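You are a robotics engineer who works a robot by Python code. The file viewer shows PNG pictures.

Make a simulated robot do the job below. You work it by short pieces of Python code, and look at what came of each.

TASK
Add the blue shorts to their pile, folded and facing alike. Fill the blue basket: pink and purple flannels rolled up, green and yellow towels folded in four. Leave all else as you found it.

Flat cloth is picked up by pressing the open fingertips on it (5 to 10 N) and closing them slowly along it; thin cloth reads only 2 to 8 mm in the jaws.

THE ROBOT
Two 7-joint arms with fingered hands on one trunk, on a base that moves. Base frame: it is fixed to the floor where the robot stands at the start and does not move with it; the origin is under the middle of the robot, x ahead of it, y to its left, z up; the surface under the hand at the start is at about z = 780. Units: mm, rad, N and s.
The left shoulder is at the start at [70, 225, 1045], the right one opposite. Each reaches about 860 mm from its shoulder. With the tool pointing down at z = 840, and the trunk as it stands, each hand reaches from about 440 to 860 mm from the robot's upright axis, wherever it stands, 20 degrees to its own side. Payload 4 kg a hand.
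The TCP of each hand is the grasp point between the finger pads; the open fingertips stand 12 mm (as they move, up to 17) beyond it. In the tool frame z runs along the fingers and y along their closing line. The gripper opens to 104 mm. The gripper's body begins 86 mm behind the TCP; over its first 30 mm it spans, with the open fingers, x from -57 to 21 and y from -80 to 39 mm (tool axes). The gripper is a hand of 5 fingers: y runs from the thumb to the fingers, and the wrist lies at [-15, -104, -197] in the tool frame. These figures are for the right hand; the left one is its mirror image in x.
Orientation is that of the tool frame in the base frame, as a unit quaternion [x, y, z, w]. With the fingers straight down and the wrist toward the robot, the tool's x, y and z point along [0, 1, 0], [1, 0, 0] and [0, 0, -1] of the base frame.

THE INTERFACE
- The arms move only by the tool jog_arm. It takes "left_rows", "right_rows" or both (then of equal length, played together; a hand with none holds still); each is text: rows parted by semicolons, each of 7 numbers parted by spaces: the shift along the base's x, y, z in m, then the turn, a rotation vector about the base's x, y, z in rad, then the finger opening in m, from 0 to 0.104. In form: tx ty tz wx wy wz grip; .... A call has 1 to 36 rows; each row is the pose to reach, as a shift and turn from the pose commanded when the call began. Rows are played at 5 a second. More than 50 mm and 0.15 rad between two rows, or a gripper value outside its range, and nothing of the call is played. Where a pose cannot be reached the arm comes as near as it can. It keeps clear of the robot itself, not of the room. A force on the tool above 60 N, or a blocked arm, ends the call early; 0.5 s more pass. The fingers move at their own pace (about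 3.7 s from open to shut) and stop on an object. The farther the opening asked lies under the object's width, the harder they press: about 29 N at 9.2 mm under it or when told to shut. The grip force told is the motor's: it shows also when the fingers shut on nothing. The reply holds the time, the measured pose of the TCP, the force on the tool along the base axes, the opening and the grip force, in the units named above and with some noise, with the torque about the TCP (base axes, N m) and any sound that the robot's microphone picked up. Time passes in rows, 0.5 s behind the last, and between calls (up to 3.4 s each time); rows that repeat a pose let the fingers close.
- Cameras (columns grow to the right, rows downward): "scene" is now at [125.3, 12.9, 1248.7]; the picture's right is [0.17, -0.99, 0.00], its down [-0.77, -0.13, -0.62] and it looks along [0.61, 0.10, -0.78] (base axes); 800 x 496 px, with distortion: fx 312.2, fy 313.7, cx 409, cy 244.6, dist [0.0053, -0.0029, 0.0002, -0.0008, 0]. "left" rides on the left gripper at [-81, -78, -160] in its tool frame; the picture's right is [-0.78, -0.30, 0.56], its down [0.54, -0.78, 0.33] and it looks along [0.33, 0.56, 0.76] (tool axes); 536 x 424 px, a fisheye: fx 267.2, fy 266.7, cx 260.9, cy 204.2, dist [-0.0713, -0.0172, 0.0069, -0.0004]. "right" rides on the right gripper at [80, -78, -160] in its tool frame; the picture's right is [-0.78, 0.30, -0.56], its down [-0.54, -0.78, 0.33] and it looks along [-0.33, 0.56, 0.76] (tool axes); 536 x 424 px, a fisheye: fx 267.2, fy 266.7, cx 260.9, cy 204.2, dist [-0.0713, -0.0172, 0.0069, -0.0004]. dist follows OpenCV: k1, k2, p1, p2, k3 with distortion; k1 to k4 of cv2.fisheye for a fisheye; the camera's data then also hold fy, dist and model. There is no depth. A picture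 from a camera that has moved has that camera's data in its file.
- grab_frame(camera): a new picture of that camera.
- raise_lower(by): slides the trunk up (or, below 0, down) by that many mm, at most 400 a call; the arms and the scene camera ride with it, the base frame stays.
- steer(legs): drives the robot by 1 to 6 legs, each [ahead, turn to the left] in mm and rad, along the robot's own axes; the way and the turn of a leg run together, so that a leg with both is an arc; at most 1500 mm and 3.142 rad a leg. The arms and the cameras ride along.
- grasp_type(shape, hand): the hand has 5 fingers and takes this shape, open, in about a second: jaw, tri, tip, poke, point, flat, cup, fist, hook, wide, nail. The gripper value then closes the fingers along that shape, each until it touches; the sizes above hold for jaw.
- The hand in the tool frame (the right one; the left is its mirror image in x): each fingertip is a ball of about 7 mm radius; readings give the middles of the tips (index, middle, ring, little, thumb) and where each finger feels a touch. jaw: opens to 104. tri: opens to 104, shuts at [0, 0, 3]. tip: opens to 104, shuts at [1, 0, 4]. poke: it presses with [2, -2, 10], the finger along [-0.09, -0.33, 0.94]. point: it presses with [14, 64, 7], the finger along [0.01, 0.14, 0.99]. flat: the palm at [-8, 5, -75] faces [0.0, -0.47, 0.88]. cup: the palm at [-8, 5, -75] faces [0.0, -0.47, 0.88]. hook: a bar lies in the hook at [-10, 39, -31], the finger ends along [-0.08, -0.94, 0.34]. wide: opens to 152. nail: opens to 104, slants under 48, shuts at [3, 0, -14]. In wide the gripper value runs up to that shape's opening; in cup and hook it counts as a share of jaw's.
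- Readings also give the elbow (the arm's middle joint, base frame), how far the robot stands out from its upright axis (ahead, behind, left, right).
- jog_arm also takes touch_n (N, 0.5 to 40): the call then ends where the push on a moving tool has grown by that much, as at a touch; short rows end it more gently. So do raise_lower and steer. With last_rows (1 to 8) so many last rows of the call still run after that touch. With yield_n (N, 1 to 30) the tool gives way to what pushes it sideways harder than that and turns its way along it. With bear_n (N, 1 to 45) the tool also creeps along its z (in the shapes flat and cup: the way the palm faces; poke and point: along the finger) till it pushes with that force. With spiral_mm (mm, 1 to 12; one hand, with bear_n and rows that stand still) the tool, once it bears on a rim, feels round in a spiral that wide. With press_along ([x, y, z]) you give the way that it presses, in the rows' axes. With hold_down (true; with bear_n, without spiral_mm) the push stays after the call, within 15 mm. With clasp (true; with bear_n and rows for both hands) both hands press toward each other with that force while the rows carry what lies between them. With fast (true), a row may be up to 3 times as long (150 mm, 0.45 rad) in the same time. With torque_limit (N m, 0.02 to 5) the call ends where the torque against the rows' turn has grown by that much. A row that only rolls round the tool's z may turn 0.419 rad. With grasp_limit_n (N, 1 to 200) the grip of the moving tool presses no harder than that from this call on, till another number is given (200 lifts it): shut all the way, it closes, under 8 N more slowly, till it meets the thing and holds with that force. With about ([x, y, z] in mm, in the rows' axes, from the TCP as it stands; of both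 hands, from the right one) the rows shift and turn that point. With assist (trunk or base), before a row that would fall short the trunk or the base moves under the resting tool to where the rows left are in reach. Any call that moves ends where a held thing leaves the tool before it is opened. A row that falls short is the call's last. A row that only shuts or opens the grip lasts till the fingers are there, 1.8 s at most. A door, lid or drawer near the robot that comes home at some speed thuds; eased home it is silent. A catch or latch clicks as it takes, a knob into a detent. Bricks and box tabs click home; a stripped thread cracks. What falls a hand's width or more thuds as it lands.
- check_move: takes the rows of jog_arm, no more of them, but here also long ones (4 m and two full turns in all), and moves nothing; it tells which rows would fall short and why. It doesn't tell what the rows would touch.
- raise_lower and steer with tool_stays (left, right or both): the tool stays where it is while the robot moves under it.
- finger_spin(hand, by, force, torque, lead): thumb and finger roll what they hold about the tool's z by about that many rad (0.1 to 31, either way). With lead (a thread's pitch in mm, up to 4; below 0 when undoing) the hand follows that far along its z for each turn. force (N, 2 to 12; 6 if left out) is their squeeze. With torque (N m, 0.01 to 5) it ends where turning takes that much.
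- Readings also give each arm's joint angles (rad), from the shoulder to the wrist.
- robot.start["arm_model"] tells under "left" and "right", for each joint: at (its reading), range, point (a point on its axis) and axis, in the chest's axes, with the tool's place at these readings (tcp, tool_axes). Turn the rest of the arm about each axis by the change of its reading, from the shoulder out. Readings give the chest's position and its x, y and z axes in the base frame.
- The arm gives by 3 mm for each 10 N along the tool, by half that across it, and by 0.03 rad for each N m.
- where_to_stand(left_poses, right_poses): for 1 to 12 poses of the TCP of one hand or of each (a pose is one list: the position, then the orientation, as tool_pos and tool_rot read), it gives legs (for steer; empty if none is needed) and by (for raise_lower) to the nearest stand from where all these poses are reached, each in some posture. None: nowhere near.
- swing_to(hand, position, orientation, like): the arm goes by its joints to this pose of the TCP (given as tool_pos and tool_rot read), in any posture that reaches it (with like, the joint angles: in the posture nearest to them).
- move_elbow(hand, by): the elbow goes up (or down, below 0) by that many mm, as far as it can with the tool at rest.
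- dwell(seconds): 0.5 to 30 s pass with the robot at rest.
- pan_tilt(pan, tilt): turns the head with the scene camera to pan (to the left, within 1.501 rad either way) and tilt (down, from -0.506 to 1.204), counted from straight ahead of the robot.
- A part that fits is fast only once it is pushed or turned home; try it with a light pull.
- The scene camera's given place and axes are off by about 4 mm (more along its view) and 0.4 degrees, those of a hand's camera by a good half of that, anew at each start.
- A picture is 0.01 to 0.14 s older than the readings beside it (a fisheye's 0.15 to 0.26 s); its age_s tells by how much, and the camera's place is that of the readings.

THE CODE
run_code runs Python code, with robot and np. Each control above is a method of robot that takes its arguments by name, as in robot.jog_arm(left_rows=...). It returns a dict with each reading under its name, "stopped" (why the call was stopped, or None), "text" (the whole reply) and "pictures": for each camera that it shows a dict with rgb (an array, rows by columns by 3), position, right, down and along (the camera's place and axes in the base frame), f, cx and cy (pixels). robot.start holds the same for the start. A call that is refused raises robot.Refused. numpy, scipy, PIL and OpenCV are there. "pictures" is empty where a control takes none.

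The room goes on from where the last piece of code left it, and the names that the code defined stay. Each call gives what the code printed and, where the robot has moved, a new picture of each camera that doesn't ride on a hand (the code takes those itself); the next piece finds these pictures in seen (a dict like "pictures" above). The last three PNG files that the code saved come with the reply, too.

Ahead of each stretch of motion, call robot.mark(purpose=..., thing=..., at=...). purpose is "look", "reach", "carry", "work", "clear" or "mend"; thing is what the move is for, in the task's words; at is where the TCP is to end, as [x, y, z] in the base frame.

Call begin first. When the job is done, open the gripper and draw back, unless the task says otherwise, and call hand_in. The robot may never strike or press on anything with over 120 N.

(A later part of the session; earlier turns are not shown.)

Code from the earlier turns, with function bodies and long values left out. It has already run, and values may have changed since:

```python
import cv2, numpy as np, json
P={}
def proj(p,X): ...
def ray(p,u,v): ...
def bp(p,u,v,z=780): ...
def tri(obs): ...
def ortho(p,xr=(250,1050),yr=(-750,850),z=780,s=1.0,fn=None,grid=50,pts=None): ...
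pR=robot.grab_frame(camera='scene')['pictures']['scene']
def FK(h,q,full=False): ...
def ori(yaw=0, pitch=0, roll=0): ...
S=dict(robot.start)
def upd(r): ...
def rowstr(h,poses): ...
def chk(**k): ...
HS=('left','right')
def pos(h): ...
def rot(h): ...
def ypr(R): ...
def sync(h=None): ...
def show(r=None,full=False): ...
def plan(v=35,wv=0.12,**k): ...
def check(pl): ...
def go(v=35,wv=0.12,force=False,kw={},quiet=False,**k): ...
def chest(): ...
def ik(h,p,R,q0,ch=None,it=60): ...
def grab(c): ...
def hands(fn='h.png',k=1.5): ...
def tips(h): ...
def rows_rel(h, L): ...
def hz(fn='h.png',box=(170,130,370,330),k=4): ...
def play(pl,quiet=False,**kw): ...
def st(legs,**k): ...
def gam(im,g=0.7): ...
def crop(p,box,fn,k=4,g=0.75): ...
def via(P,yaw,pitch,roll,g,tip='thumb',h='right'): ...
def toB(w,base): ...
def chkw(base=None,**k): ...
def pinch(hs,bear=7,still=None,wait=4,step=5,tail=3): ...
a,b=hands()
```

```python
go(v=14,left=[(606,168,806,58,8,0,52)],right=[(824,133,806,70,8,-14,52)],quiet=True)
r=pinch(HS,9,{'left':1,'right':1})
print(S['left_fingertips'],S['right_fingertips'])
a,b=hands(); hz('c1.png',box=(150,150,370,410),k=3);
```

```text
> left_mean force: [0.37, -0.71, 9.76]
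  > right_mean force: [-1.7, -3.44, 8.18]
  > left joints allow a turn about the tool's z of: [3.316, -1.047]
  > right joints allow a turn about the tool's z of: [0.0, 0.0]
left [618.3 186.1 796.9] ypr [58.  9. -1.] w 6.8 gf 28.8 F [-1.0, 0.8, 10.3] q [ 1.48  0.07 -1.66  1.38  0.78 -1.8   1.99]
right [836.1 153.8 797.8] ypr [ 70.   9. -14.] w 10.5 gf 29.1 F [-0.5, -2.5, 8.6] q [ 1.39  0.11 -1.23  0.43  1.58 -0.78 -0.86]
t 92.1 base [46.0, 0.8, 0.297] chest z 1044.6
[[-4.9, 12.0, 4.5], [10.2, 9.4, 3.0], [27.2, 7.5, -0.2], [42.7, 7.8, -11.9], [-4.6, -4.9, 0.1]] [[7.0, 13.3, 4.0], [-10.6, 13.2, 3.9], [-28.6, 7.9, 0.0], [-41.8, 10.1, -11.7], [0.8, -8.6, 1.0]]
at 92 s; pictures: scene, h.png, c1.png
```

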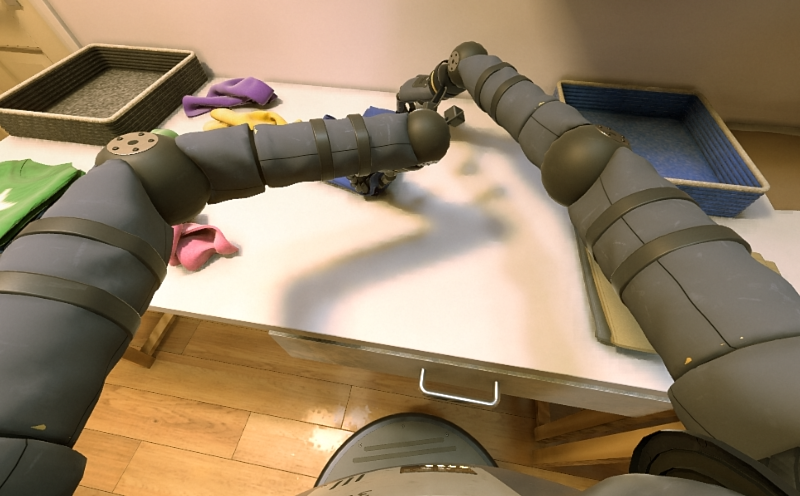

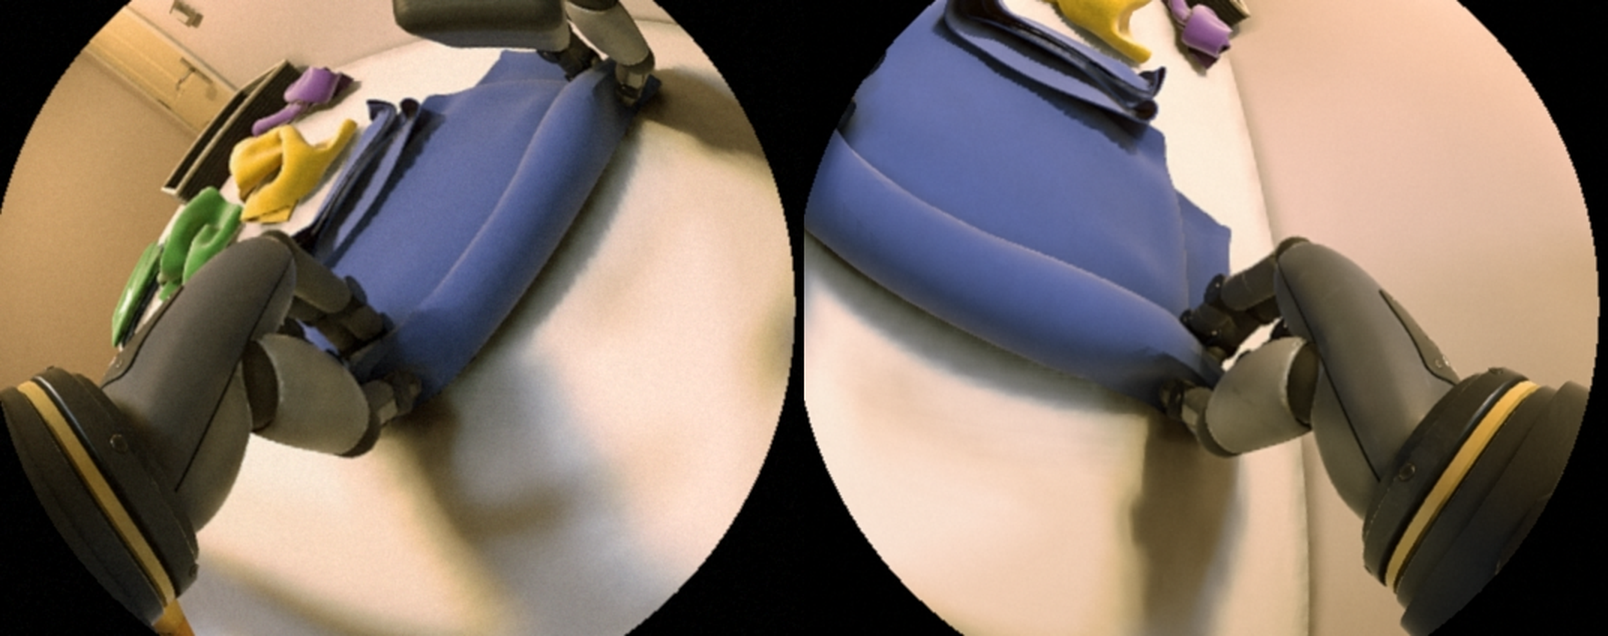

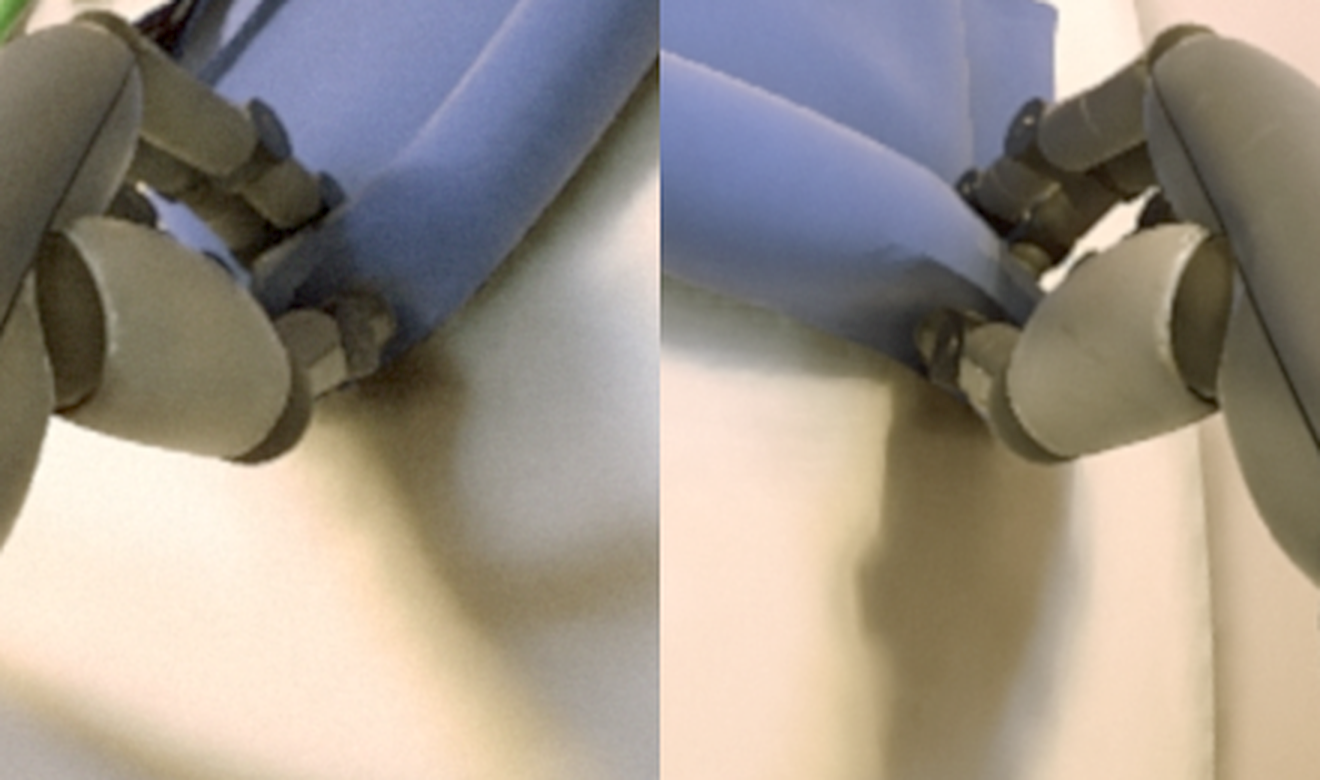

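```python
robot.mark(purpose="carry",thing="blue shorts",at=[560,-240,1130])
tb=(46,1,-0.42)
L1=toB((560,-240,1130,-20,15,0,0),tb); R1=toB((571,-457,1130,-6,15,0,0),tb)
print(np.round(L1),np.round(R1))
go(v=[16,26,28],wv=0.09,left=[(616,192,850,58,9,0,0),(606,205,980,48,10,0,0),L1],right=[(832,160,850,69,9,-13,0),(816,150,980,58,12,-8,0),R1])
print(S['left_fingertips'],S['right_fingertips'])
a,b=hands()
```

```text
[ 592.  157. 1130.   21.   15.    0.    0.] [7.43e+02 1.00e+00 1.13e+03 3.50e+01 1.50e+01 0.00e+00 0.00e+00]
  > left joints allow a turn about the tool's z of: [2.443, -1.222]
  > right joints allow a turn about the tool's z of: [2.094, -1.222]
left [ 592.   158.  1125.7] ypr [21. 15.  0.] w 5.9 gf 29.1 F [-0.3, 1.0, -1.8] q [ 2.05  0.24 -1.4   1.56  1.15 -1.68  1.31]
right [ 7.4230e+02 -5.0000e-01  1.1241e+03] ypr [35. 14.  0.] w 3.4 gf 13.6 F [0.3, 0.2, -2.6] q [ 1.88  0.72 -1.27  1.37  1.4  -1.26  0.36]
t 97.1 base [46.0, 0.8, 0.297] chest z 1045.8
[[-4.9, 12.0, 4.5], [11.2, 8.4, 3.0], [28.5, 5.3, 0.5], [43.2, 6.8, -12.1], [-4.9, -3.7, 0.7]] [[6.6, 11.8, 4.6], [-10.5, 12.3, 5.1], [-27.6, 3.1, -0.2], [-42.8, 5.5, -12.6], [-1.0, -9.2, 3.0]]
at 97 s; pictures: scene, h.png
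```

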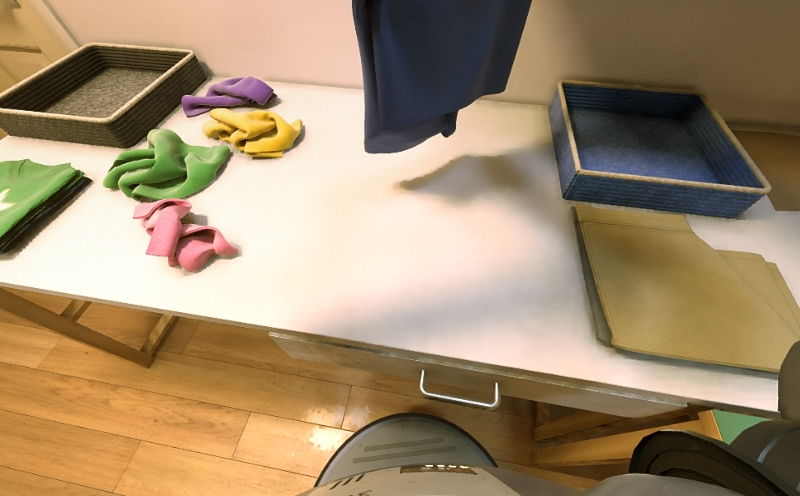

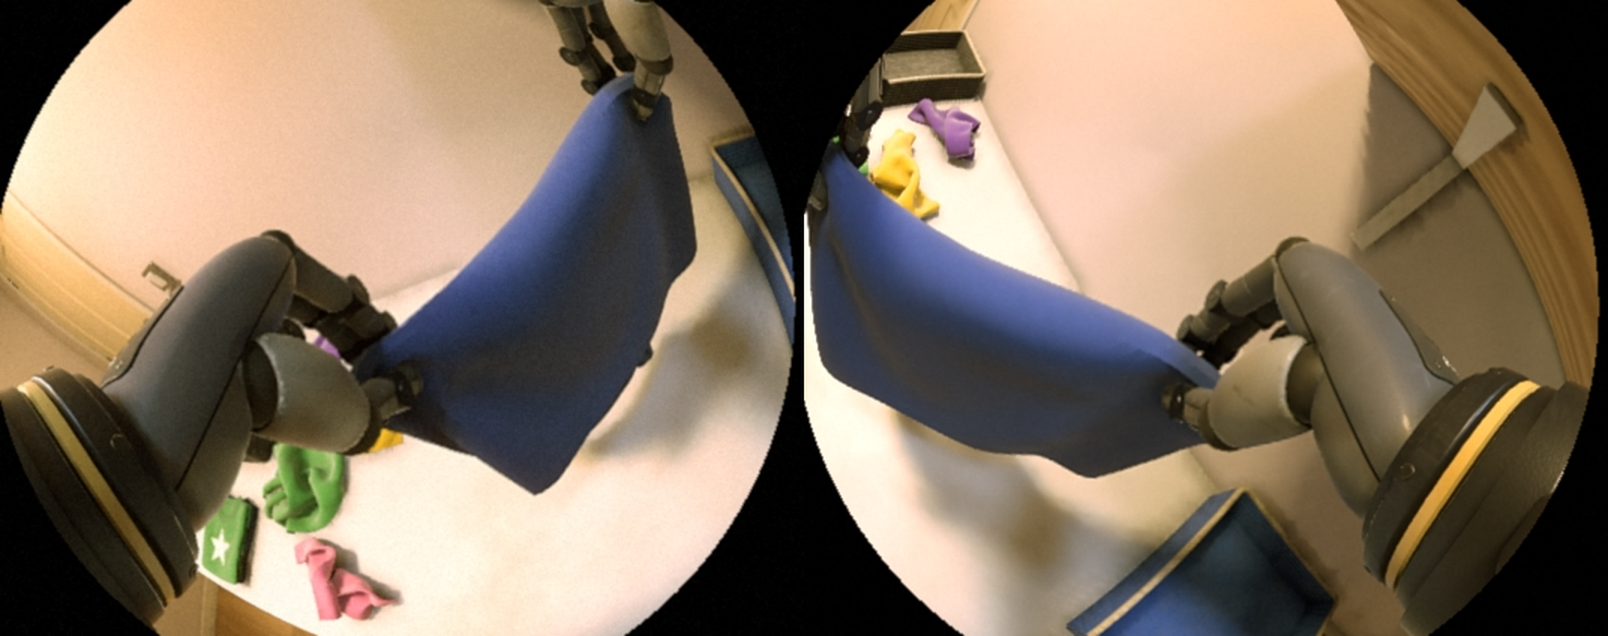

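```python
def onplane(p,u,v,P0,n):
    d=ray(p,u,v); n=np.array(n,float); return p['position']+d*((np.array(P0)-p['position'])@n)/(d@n)
p=grab('scene')
dv=pos('right')-pos('left'); n=np.array([-dv[1],dv[0],0]); n/=np.linalg.norm(n); print(n)
for uv in((365,152),(400,151),(450,136),(470,103),(505,92)): print(uv,onplane(p,*uv,pos('left'),n).round())
print('hem L',tri([(p,365,152),(a,535/1.5,493/1.5)]),'hem R',tri([(p,505,92),(b,(1092-804)/1.5,477/1.5)]))
print('tab',tri([(p,450,136),(a,648/1.5,355/1.5)]))
for uv in((1358,243),(1465,160),(1372,60),(1560,400)): print('shelf',onplane(b,(uv[0]-804)/1.5,uv[1]/1.5,(1005,0,0),(1,0,0)).round())
crop(p,(320,0,560,180),'c1.png',5,g=0.55)
r=upd(robot.grab_frame(camera='right')); print(S['right_grip_width'],S['right_finger_force'],S['right_fingertips'])
```

```text
[0.72562779 0.68808743 0.        ]
(365, 152) [567. 185. 915.]
(400, 151) [613. 136. 890.]
(450, 136) [690.  55. 878.]
(470, 103) [716.  27. 933.]
(505, 92) [775. -35. 929.]
hem L (array([563.5, 172. , 915.1]), [[6.9, 2.2], [-8.2, 1.2]]) hem R (array([760.7, -30.4, 936.4]), [[-1.9, -0.2], [1.3, 2.2]])
tab (array([694.7,  49. , 875.4]), [[3.0, 0.2], [-3.2, 1.2]])
shelf [1005.   19. 1167.]
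shelf [1005.   16. 1319.]
shelf [1005.  155. 1317.]
shelf [1005. -268. 1299.]
3.4 13.6 [[6.6, 11.8, 4.6], [-10.5, 12.3, 5.1], [-27.6, 3.1, -0.2], [-42.8, 5.5, -12.6], [-1.0, -9.2, 3.0]]
at 99 s; pictures: c1.png
```

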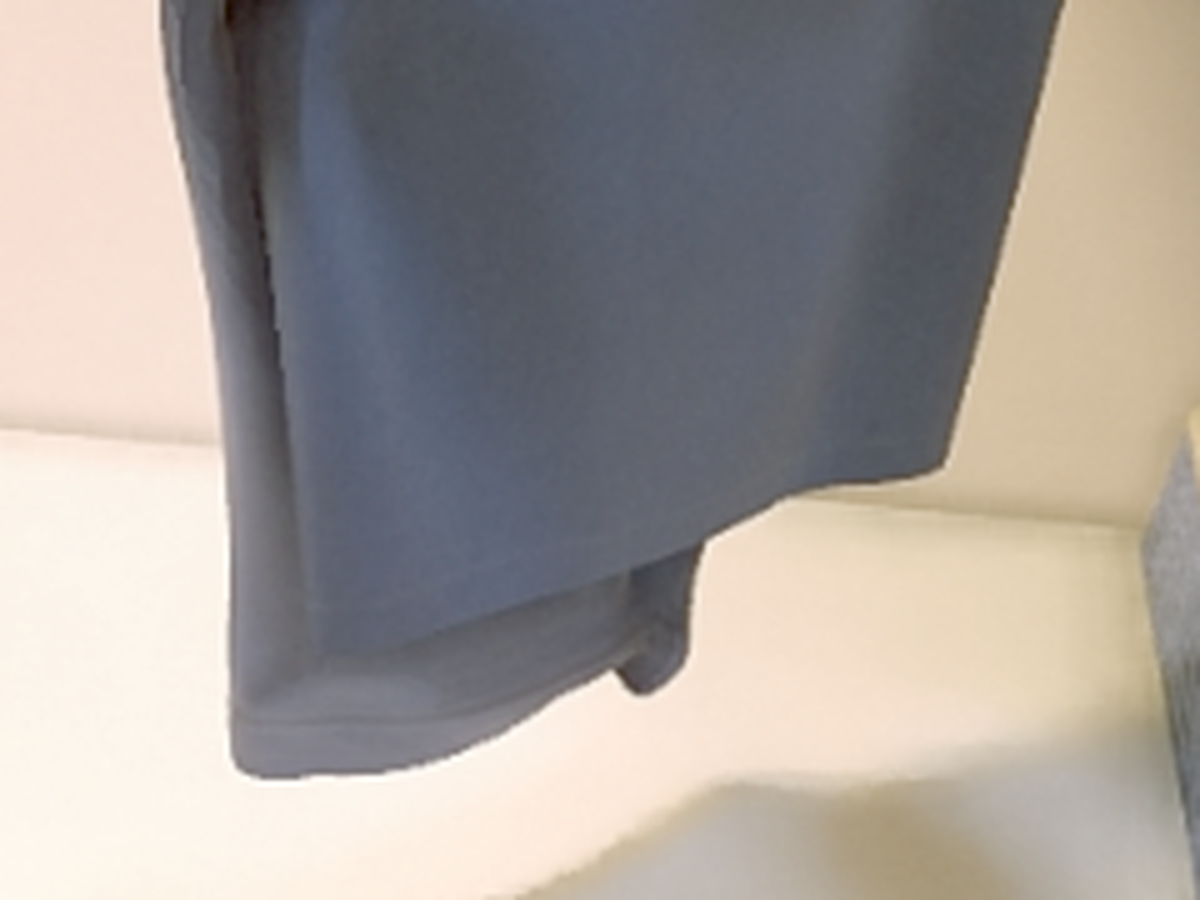

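```python
r=st([[0,-0.717]])
upd(robot.pan_tilt(pan=-0.15,tilt=0.75))
p=grab('scene'); a,b=hands(); print(S['right_fingertips'])
```

```text
left [ 560.7 -241.2 1126.1] ypr [-20.  14.   0.] w 5.6 gf 28.9 F [0.4, -0.7, -1.5] q [ 2.05  0.24 -1.4   1.56  1.15 -1.68  1.31]
right [ 570.3 -459.6 1124.2] ypr [-6. 14.  0.] w 3.1 gf 13.0 F [1.2, 0.3, -1.8] q [ 1.88  0.72 -1.27  1.36  1.4  -1.26  0.36]
t 102.1 base [46.6, -4.0, -0.42] chest z 1045.8
[[6.6, 11.8, 4.6], [-10.5, 11.3, 4.4], [-27.6, 3.1, -0.2], [-42.8, 5.5, -12.6], [-3.5, -8.6, 3.0]]
at 104 s; pictures: scene, h.png
```

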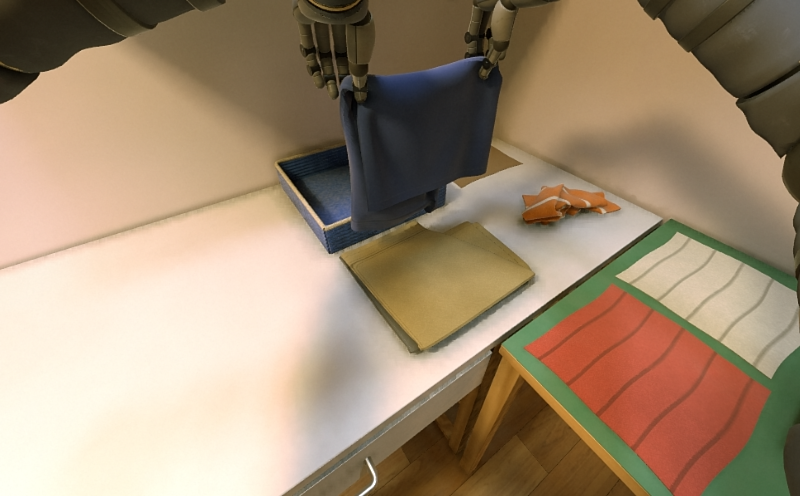

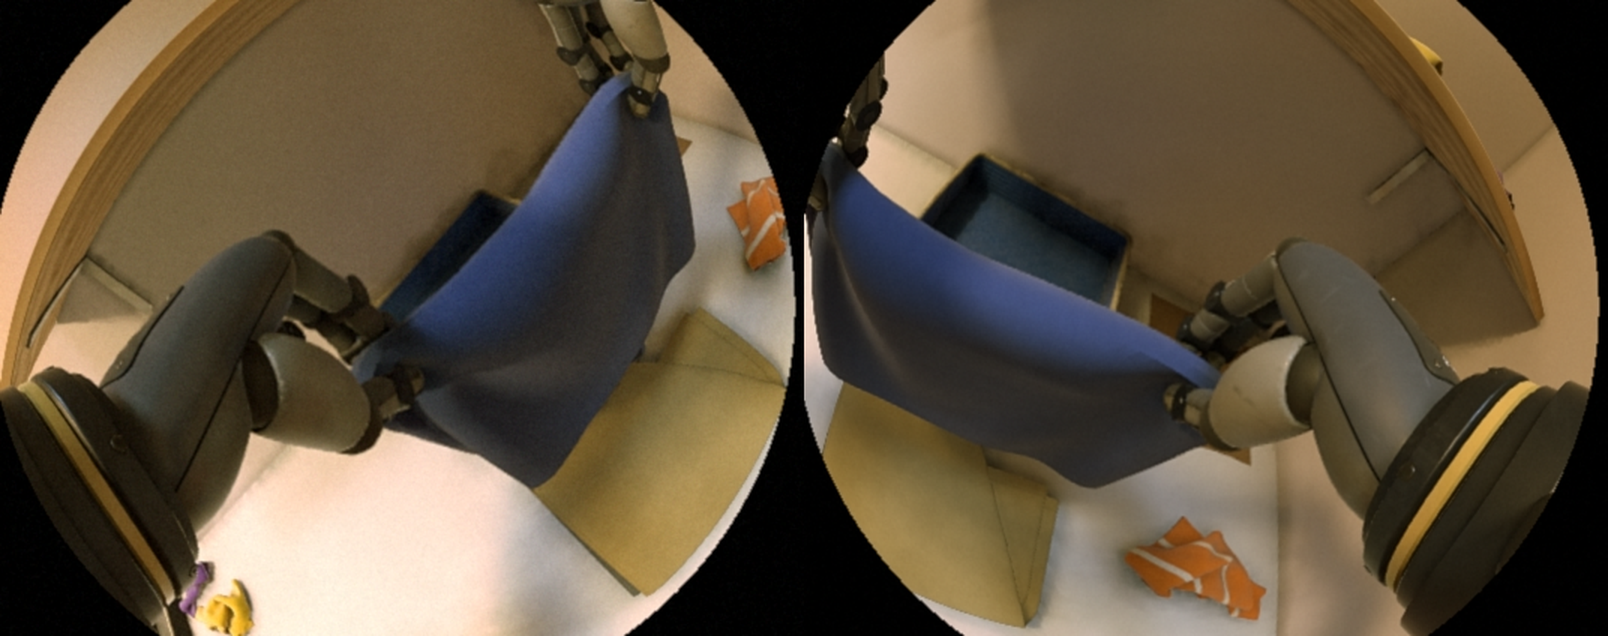

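```python
for nm,uv,x in(('waistL',(352,231),570),('waistR',(445,206),585),('hemL',(368,208),550),('hemR',(485,172),565),('topL',(340,90),565),('topR',(502,75),572)): print(nm,onplane(p,*uv,(x,0,0),(1,0,0)).round())
print('hemL',tri([(p,369,209),(a,542/1.5,487/1.5)]),'hemR',tri([(p,485,172),(b,(1090-804)/1.5,487/1.5),(a,693/1.5,255/1.5)]))
print('pile NL',tri([(p,420,349),(a,645/1.5,595/1.5)]),'pile hem',tri([(p,470,221),(a,693/1.5,310/1.5),(b,(1047-804)/1.5,486/1.5)]))
ortho(p,xr=(300,700),yr=(-560,-140),s=2.5,z=803,fn='o1.png'); crop(p,(320,40,520,250),'c1.png',5,g=0.55)
```

```text
waistL [ 570. -207.  902.]
waistR [ 585. -429.  861.]
hemL [ 550. -234.  954.]
hemR [ 565. -512.  927.]
topL [ 565. -220. 1134.]
topR [ 572. -517. 1108.]
hemL (array([ 527.8, -231.5,  964.8]), [[3.6, 1.1], [-4.9, 0.6]]) hemR (array([ 553.7, -492.4,  938.4]), [[-2.5, 0.1], [0.9, 1.6], [1.2, -0.9]])
pile NL (array([ 363.6, -217.1,  799.4]), [[0.7, 0.1], [-0.6, 0.2]]) pile hem (array([ 569.6, -495. ,  804.2]), [[-0.5, -1.1], [-2.8, 2.4], [2.9, 4.0]])
at 104 s; pictures: o1.png, c1.png
```

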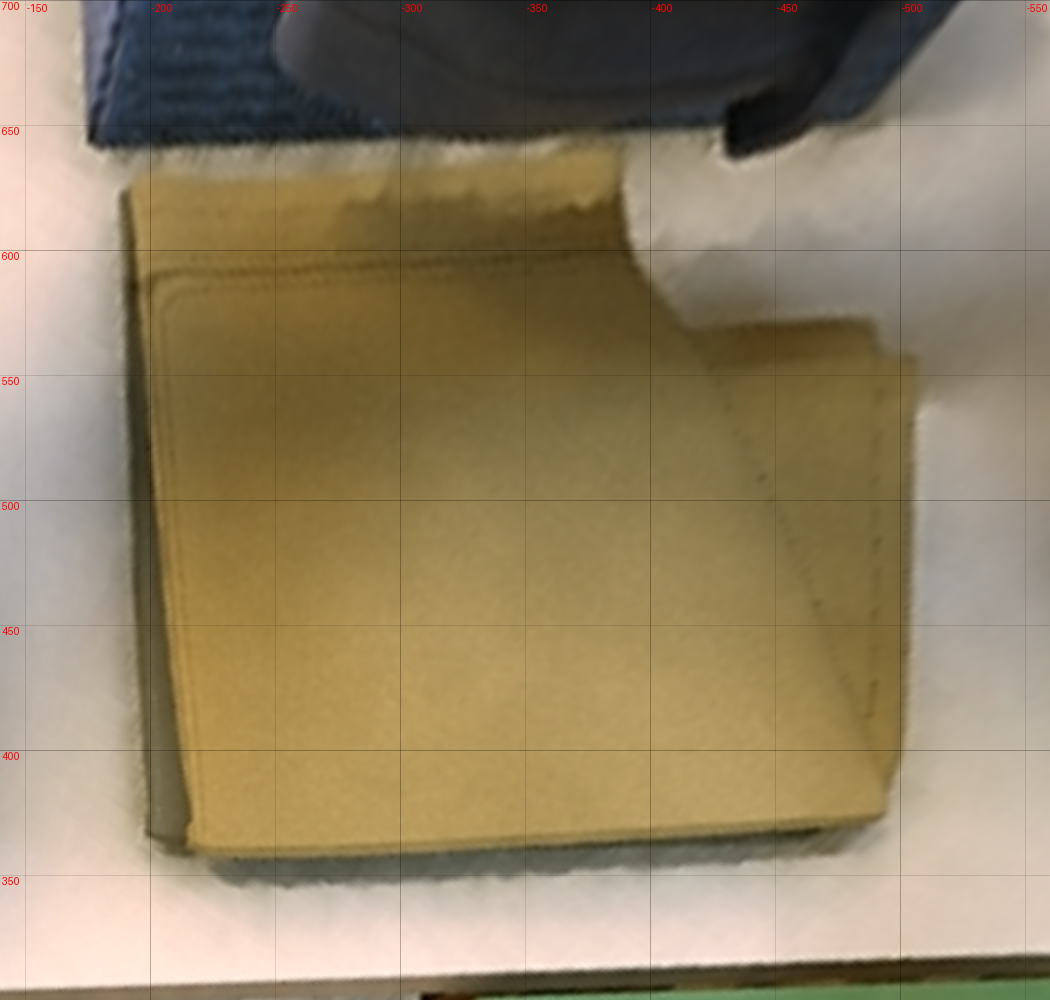

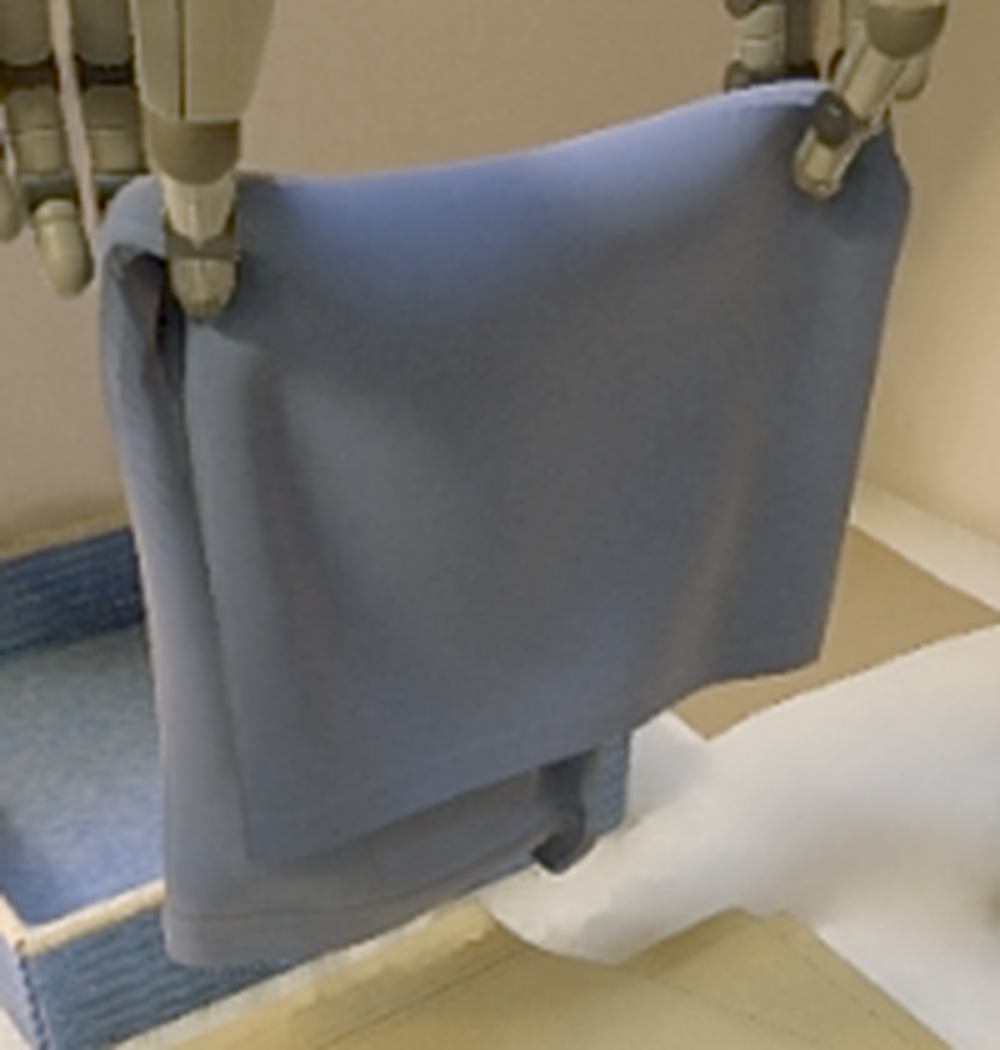

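```python
robot.mark(purpose="carry",thing="blue shorts",at=[386,-241,824])
def pair(x,y,z,pt,yl=-20,yr=-4,d=218,ang=3): 
    return (x,y,z,yl,pt,0,0),(x+d*np.sin(np.radians(ang)),y-d*np.cos(np.radians(ang)),z,yr,pt,0,0)
W=[pair(580,-232,1092,14),pair(612,-228,1068,14),pair(583,-230,980,14),pair(480,-236,895,18),pair(400,-241,836,22),pair(386,-242,825,24)]
go(v=[14,12,16,20,18,8],wv=0.08,left=[w[0] for w in W],right=[w[1] for w in W])
p=grab('scene'); a,b=hands(); ortho(p,xr=(300,700),yr=(-560,-140),s=2.5,z=812,fn='o1.png');
```

```text
> left joints allow a turn about the tool's z of: [2.094, -0.698]
  > right joints allow a turn about the tool's z of: [2.269, -0.175]
left [ 387.2 -240.5  828.4] ypr [-20.  25.   0.] w 5.6 gf 28.7 F [3.1, 0.1, 5.7] q [ 1.59 -0.11 -1.86  2.09  0.61 -2.02  2.2 ]
right [ 399.  -456.8  830.9] ypr [-3. 24. -0.] w 1.9 gf 29.2 F [4.3, 1.9, 8.5] q [ 1.16  1.47 -1.43  2.24  0.53 -0.51  0.99]
t 109.5 base [46.7, -4.0, -0.42] chest z 1046.4
at 110 s; pictures: scene, h.png, o1.png
```

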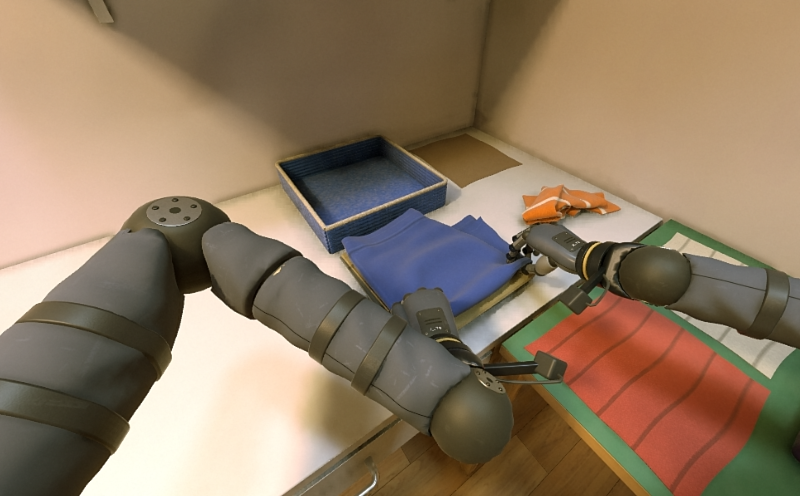

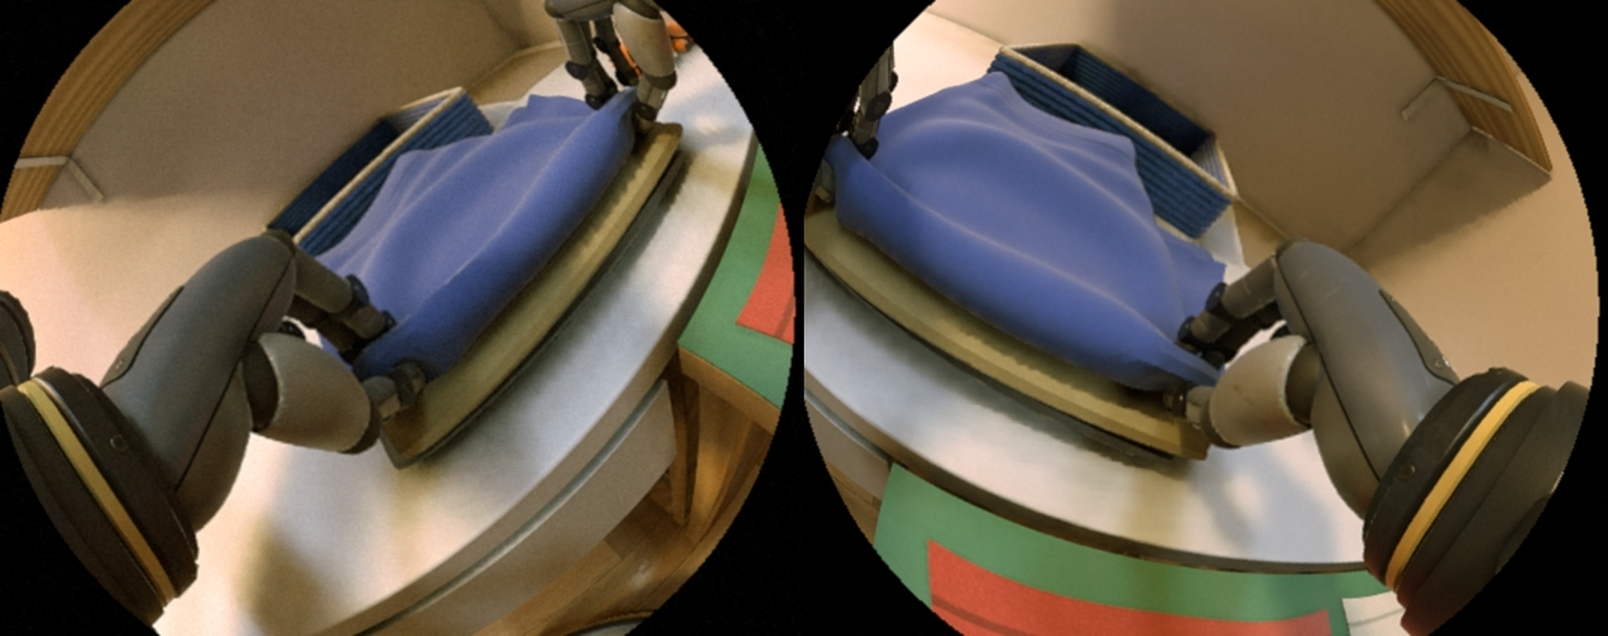

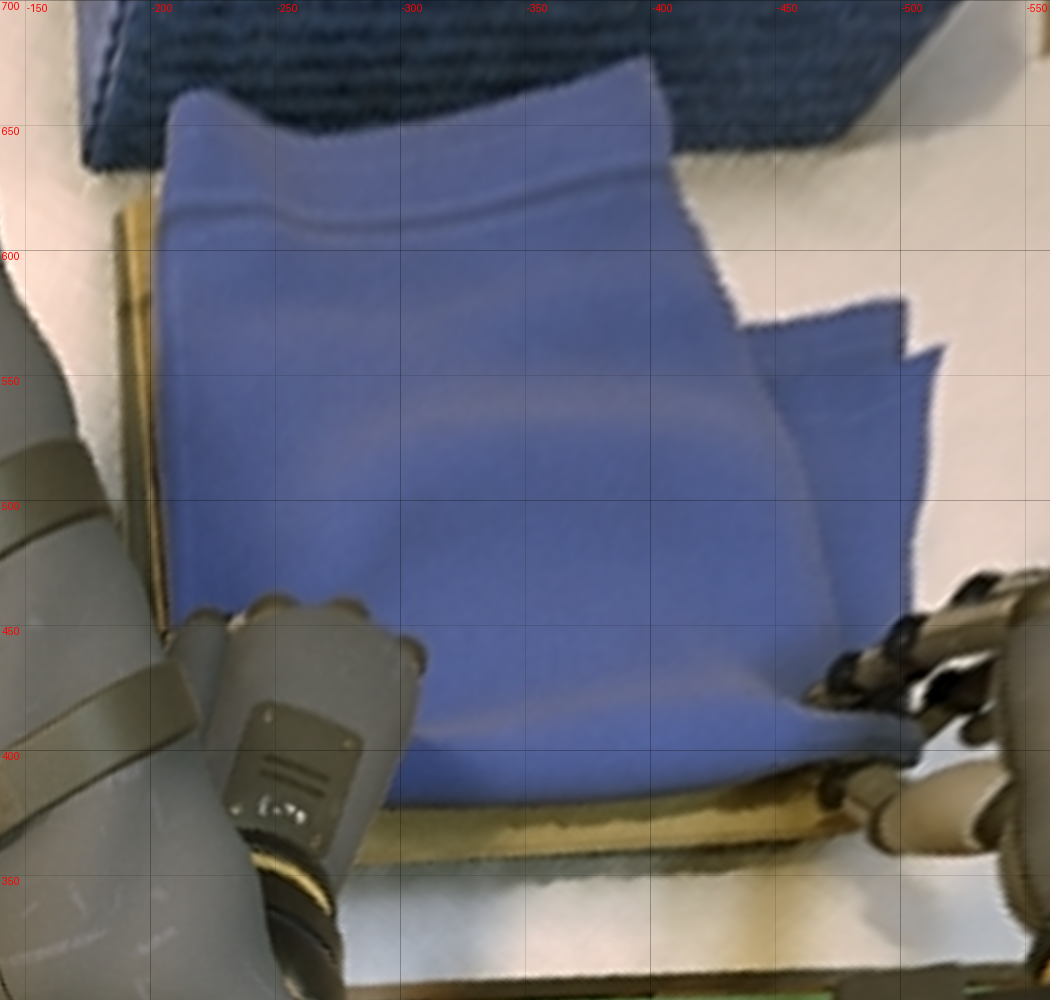

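```python
robot.mark(purpose="clear",thing="blue shorts",at=[420,-180,930])
go(v=[4,1.5,8,25],wv=0.1,left=[(383,-239,836,-20,25,0,0),(377,-237,841,-20,24,0,28),(374,-234,868,-20,20,0,34),(430,-170,945,-20,10,0,40)],
   right=[(395,-456,838,-3,24,0,0),(389,-456,843,-3,24,0,28),(386,-456,870,-3,22,0,34),(450,-450,950,-10,12,0,40)])
p=grab('scene'); a,b=hands(); ortho(p,xr=(300,700),yr=(-560,-140),s=2.5,z=825,fn='o1.png');
```

```text
> left joints allow a turn about the tool's z of: [4.538, -1.571]
  > right joints allow a turn about the tool's z of: [2.443, -3.491]
left [ 430.8 -170.1  941.1] ypr [-20.  10.  -0.] w 40.3 gf 0.0 F [0.4, 0.2, 0.0] q [ 1.95  0.3  -1.62  2.25  1.15 -1.73  1.97]
right [ 450.3 -451.7  945.5] ypr [-11.  11.   0.] w 37.8 gf 0.0 F [-0.4, 0.1, 0.4] q [ 1.5   1.16 -1.24  2.06  1.13 -1.15  0.72]
t 114.2 base [46.6, -4.0, -0.42] chest z 1045.8
at 114 s; pictures: scene, h.png, o1.png
```

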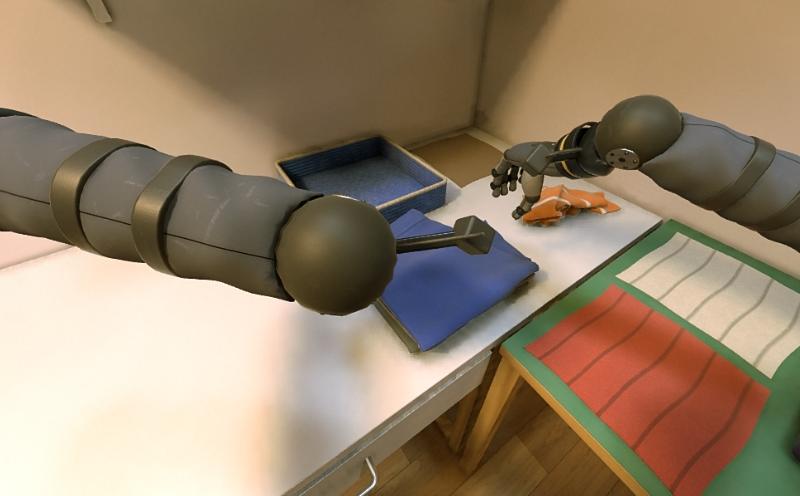

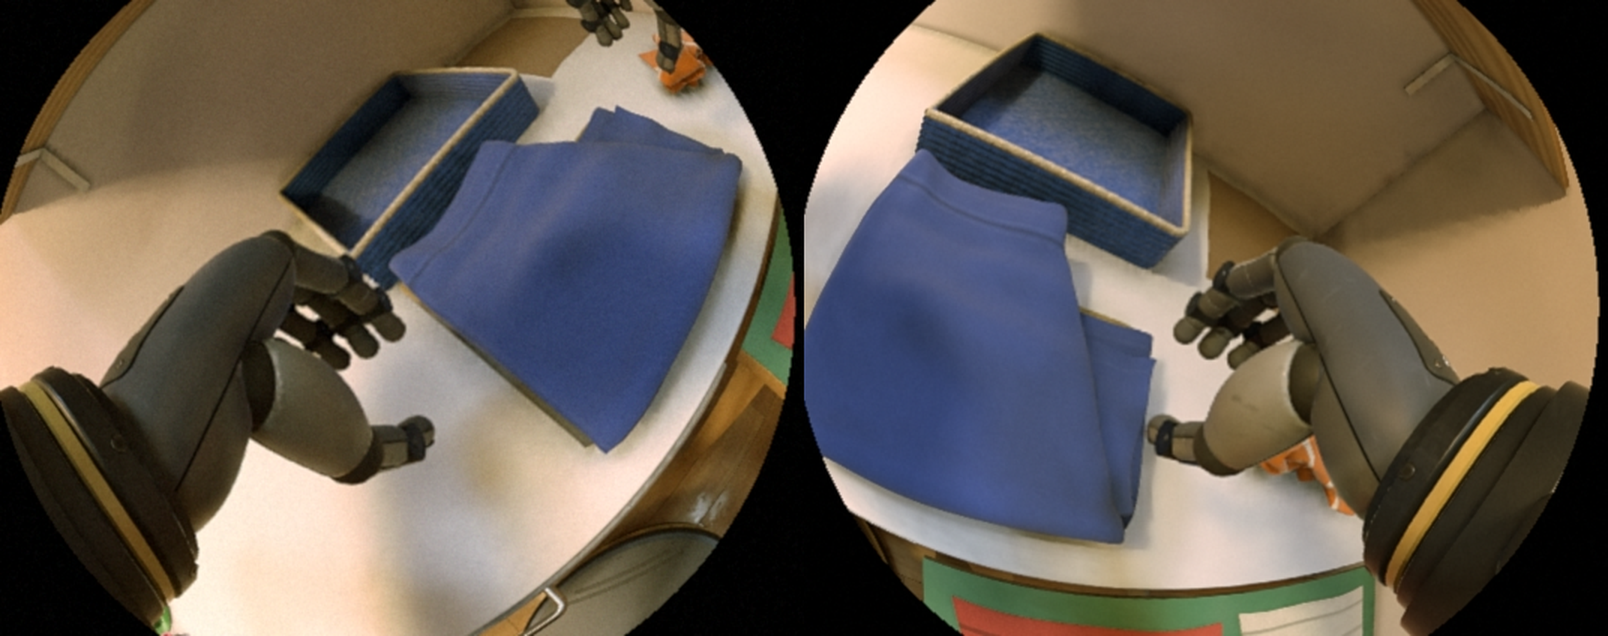

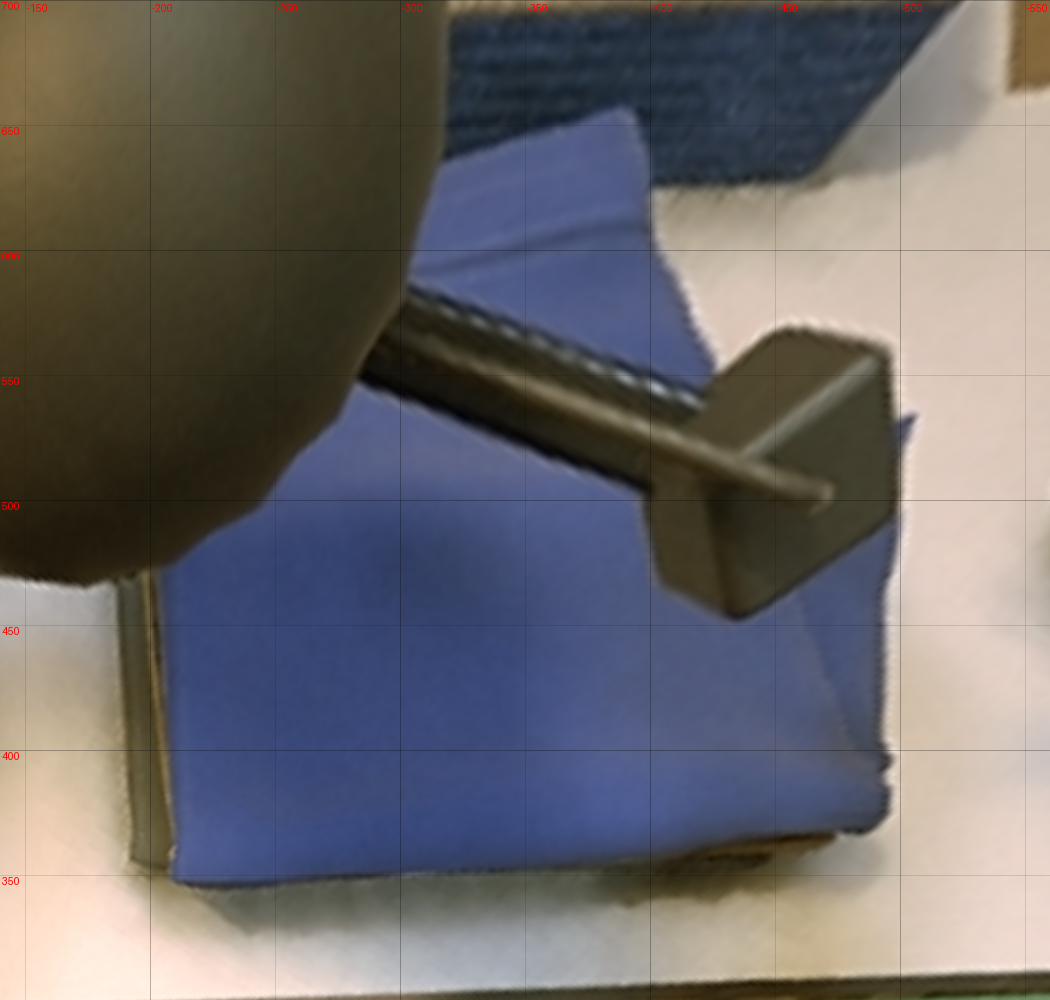

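```python
for nm,l,r_,s in(('NL',(348,255),(929,112),(327,227)),('NR',(517,71),(1182,233),(446,180)),('FL',(281,193),(1037,35),(276,163)),('FR',(391,73),(1191,110),(381,137))):
    print(nm,tri([(a,l[0]/1.5,l[1]/1.5),(b,(r_[0]-804)/1.5,r_[1]/1.5),(p,*s)]))
crop(P['left'],(140,315,280,420),'c1.png',8,g=0.9)
crop(P['scene'],(115,190,250,285),'c2.png',8,g=0.9)
ortho(P['left'],xr=(300,560),yr=(350,680),s=3.5,z=795,fn='o1.png');
```

```text
NL (array([ 666.4, -188.9,  853.6]), [[3.4, 1.7], [0.7, -3.2], [-0.2, -0.6]])
NR (array([ 654.9, -486.3,  870.3]), [[1.1, 1.3], [0.7, -2.5], [0.7, 0.0]])
FL (array([1006.6, -177.8,  843. ]), [[1.2, 1.7], [1.4, -1.9], [0.6, 0.1]])
FR (array([ 961.1, -477.8,  867.4]), [[2.5, 0.8], [-1.1, -1.4], [-0.0, -1.9]])
at 114 s; pictures: c1.png, c2.png, o1.png
```

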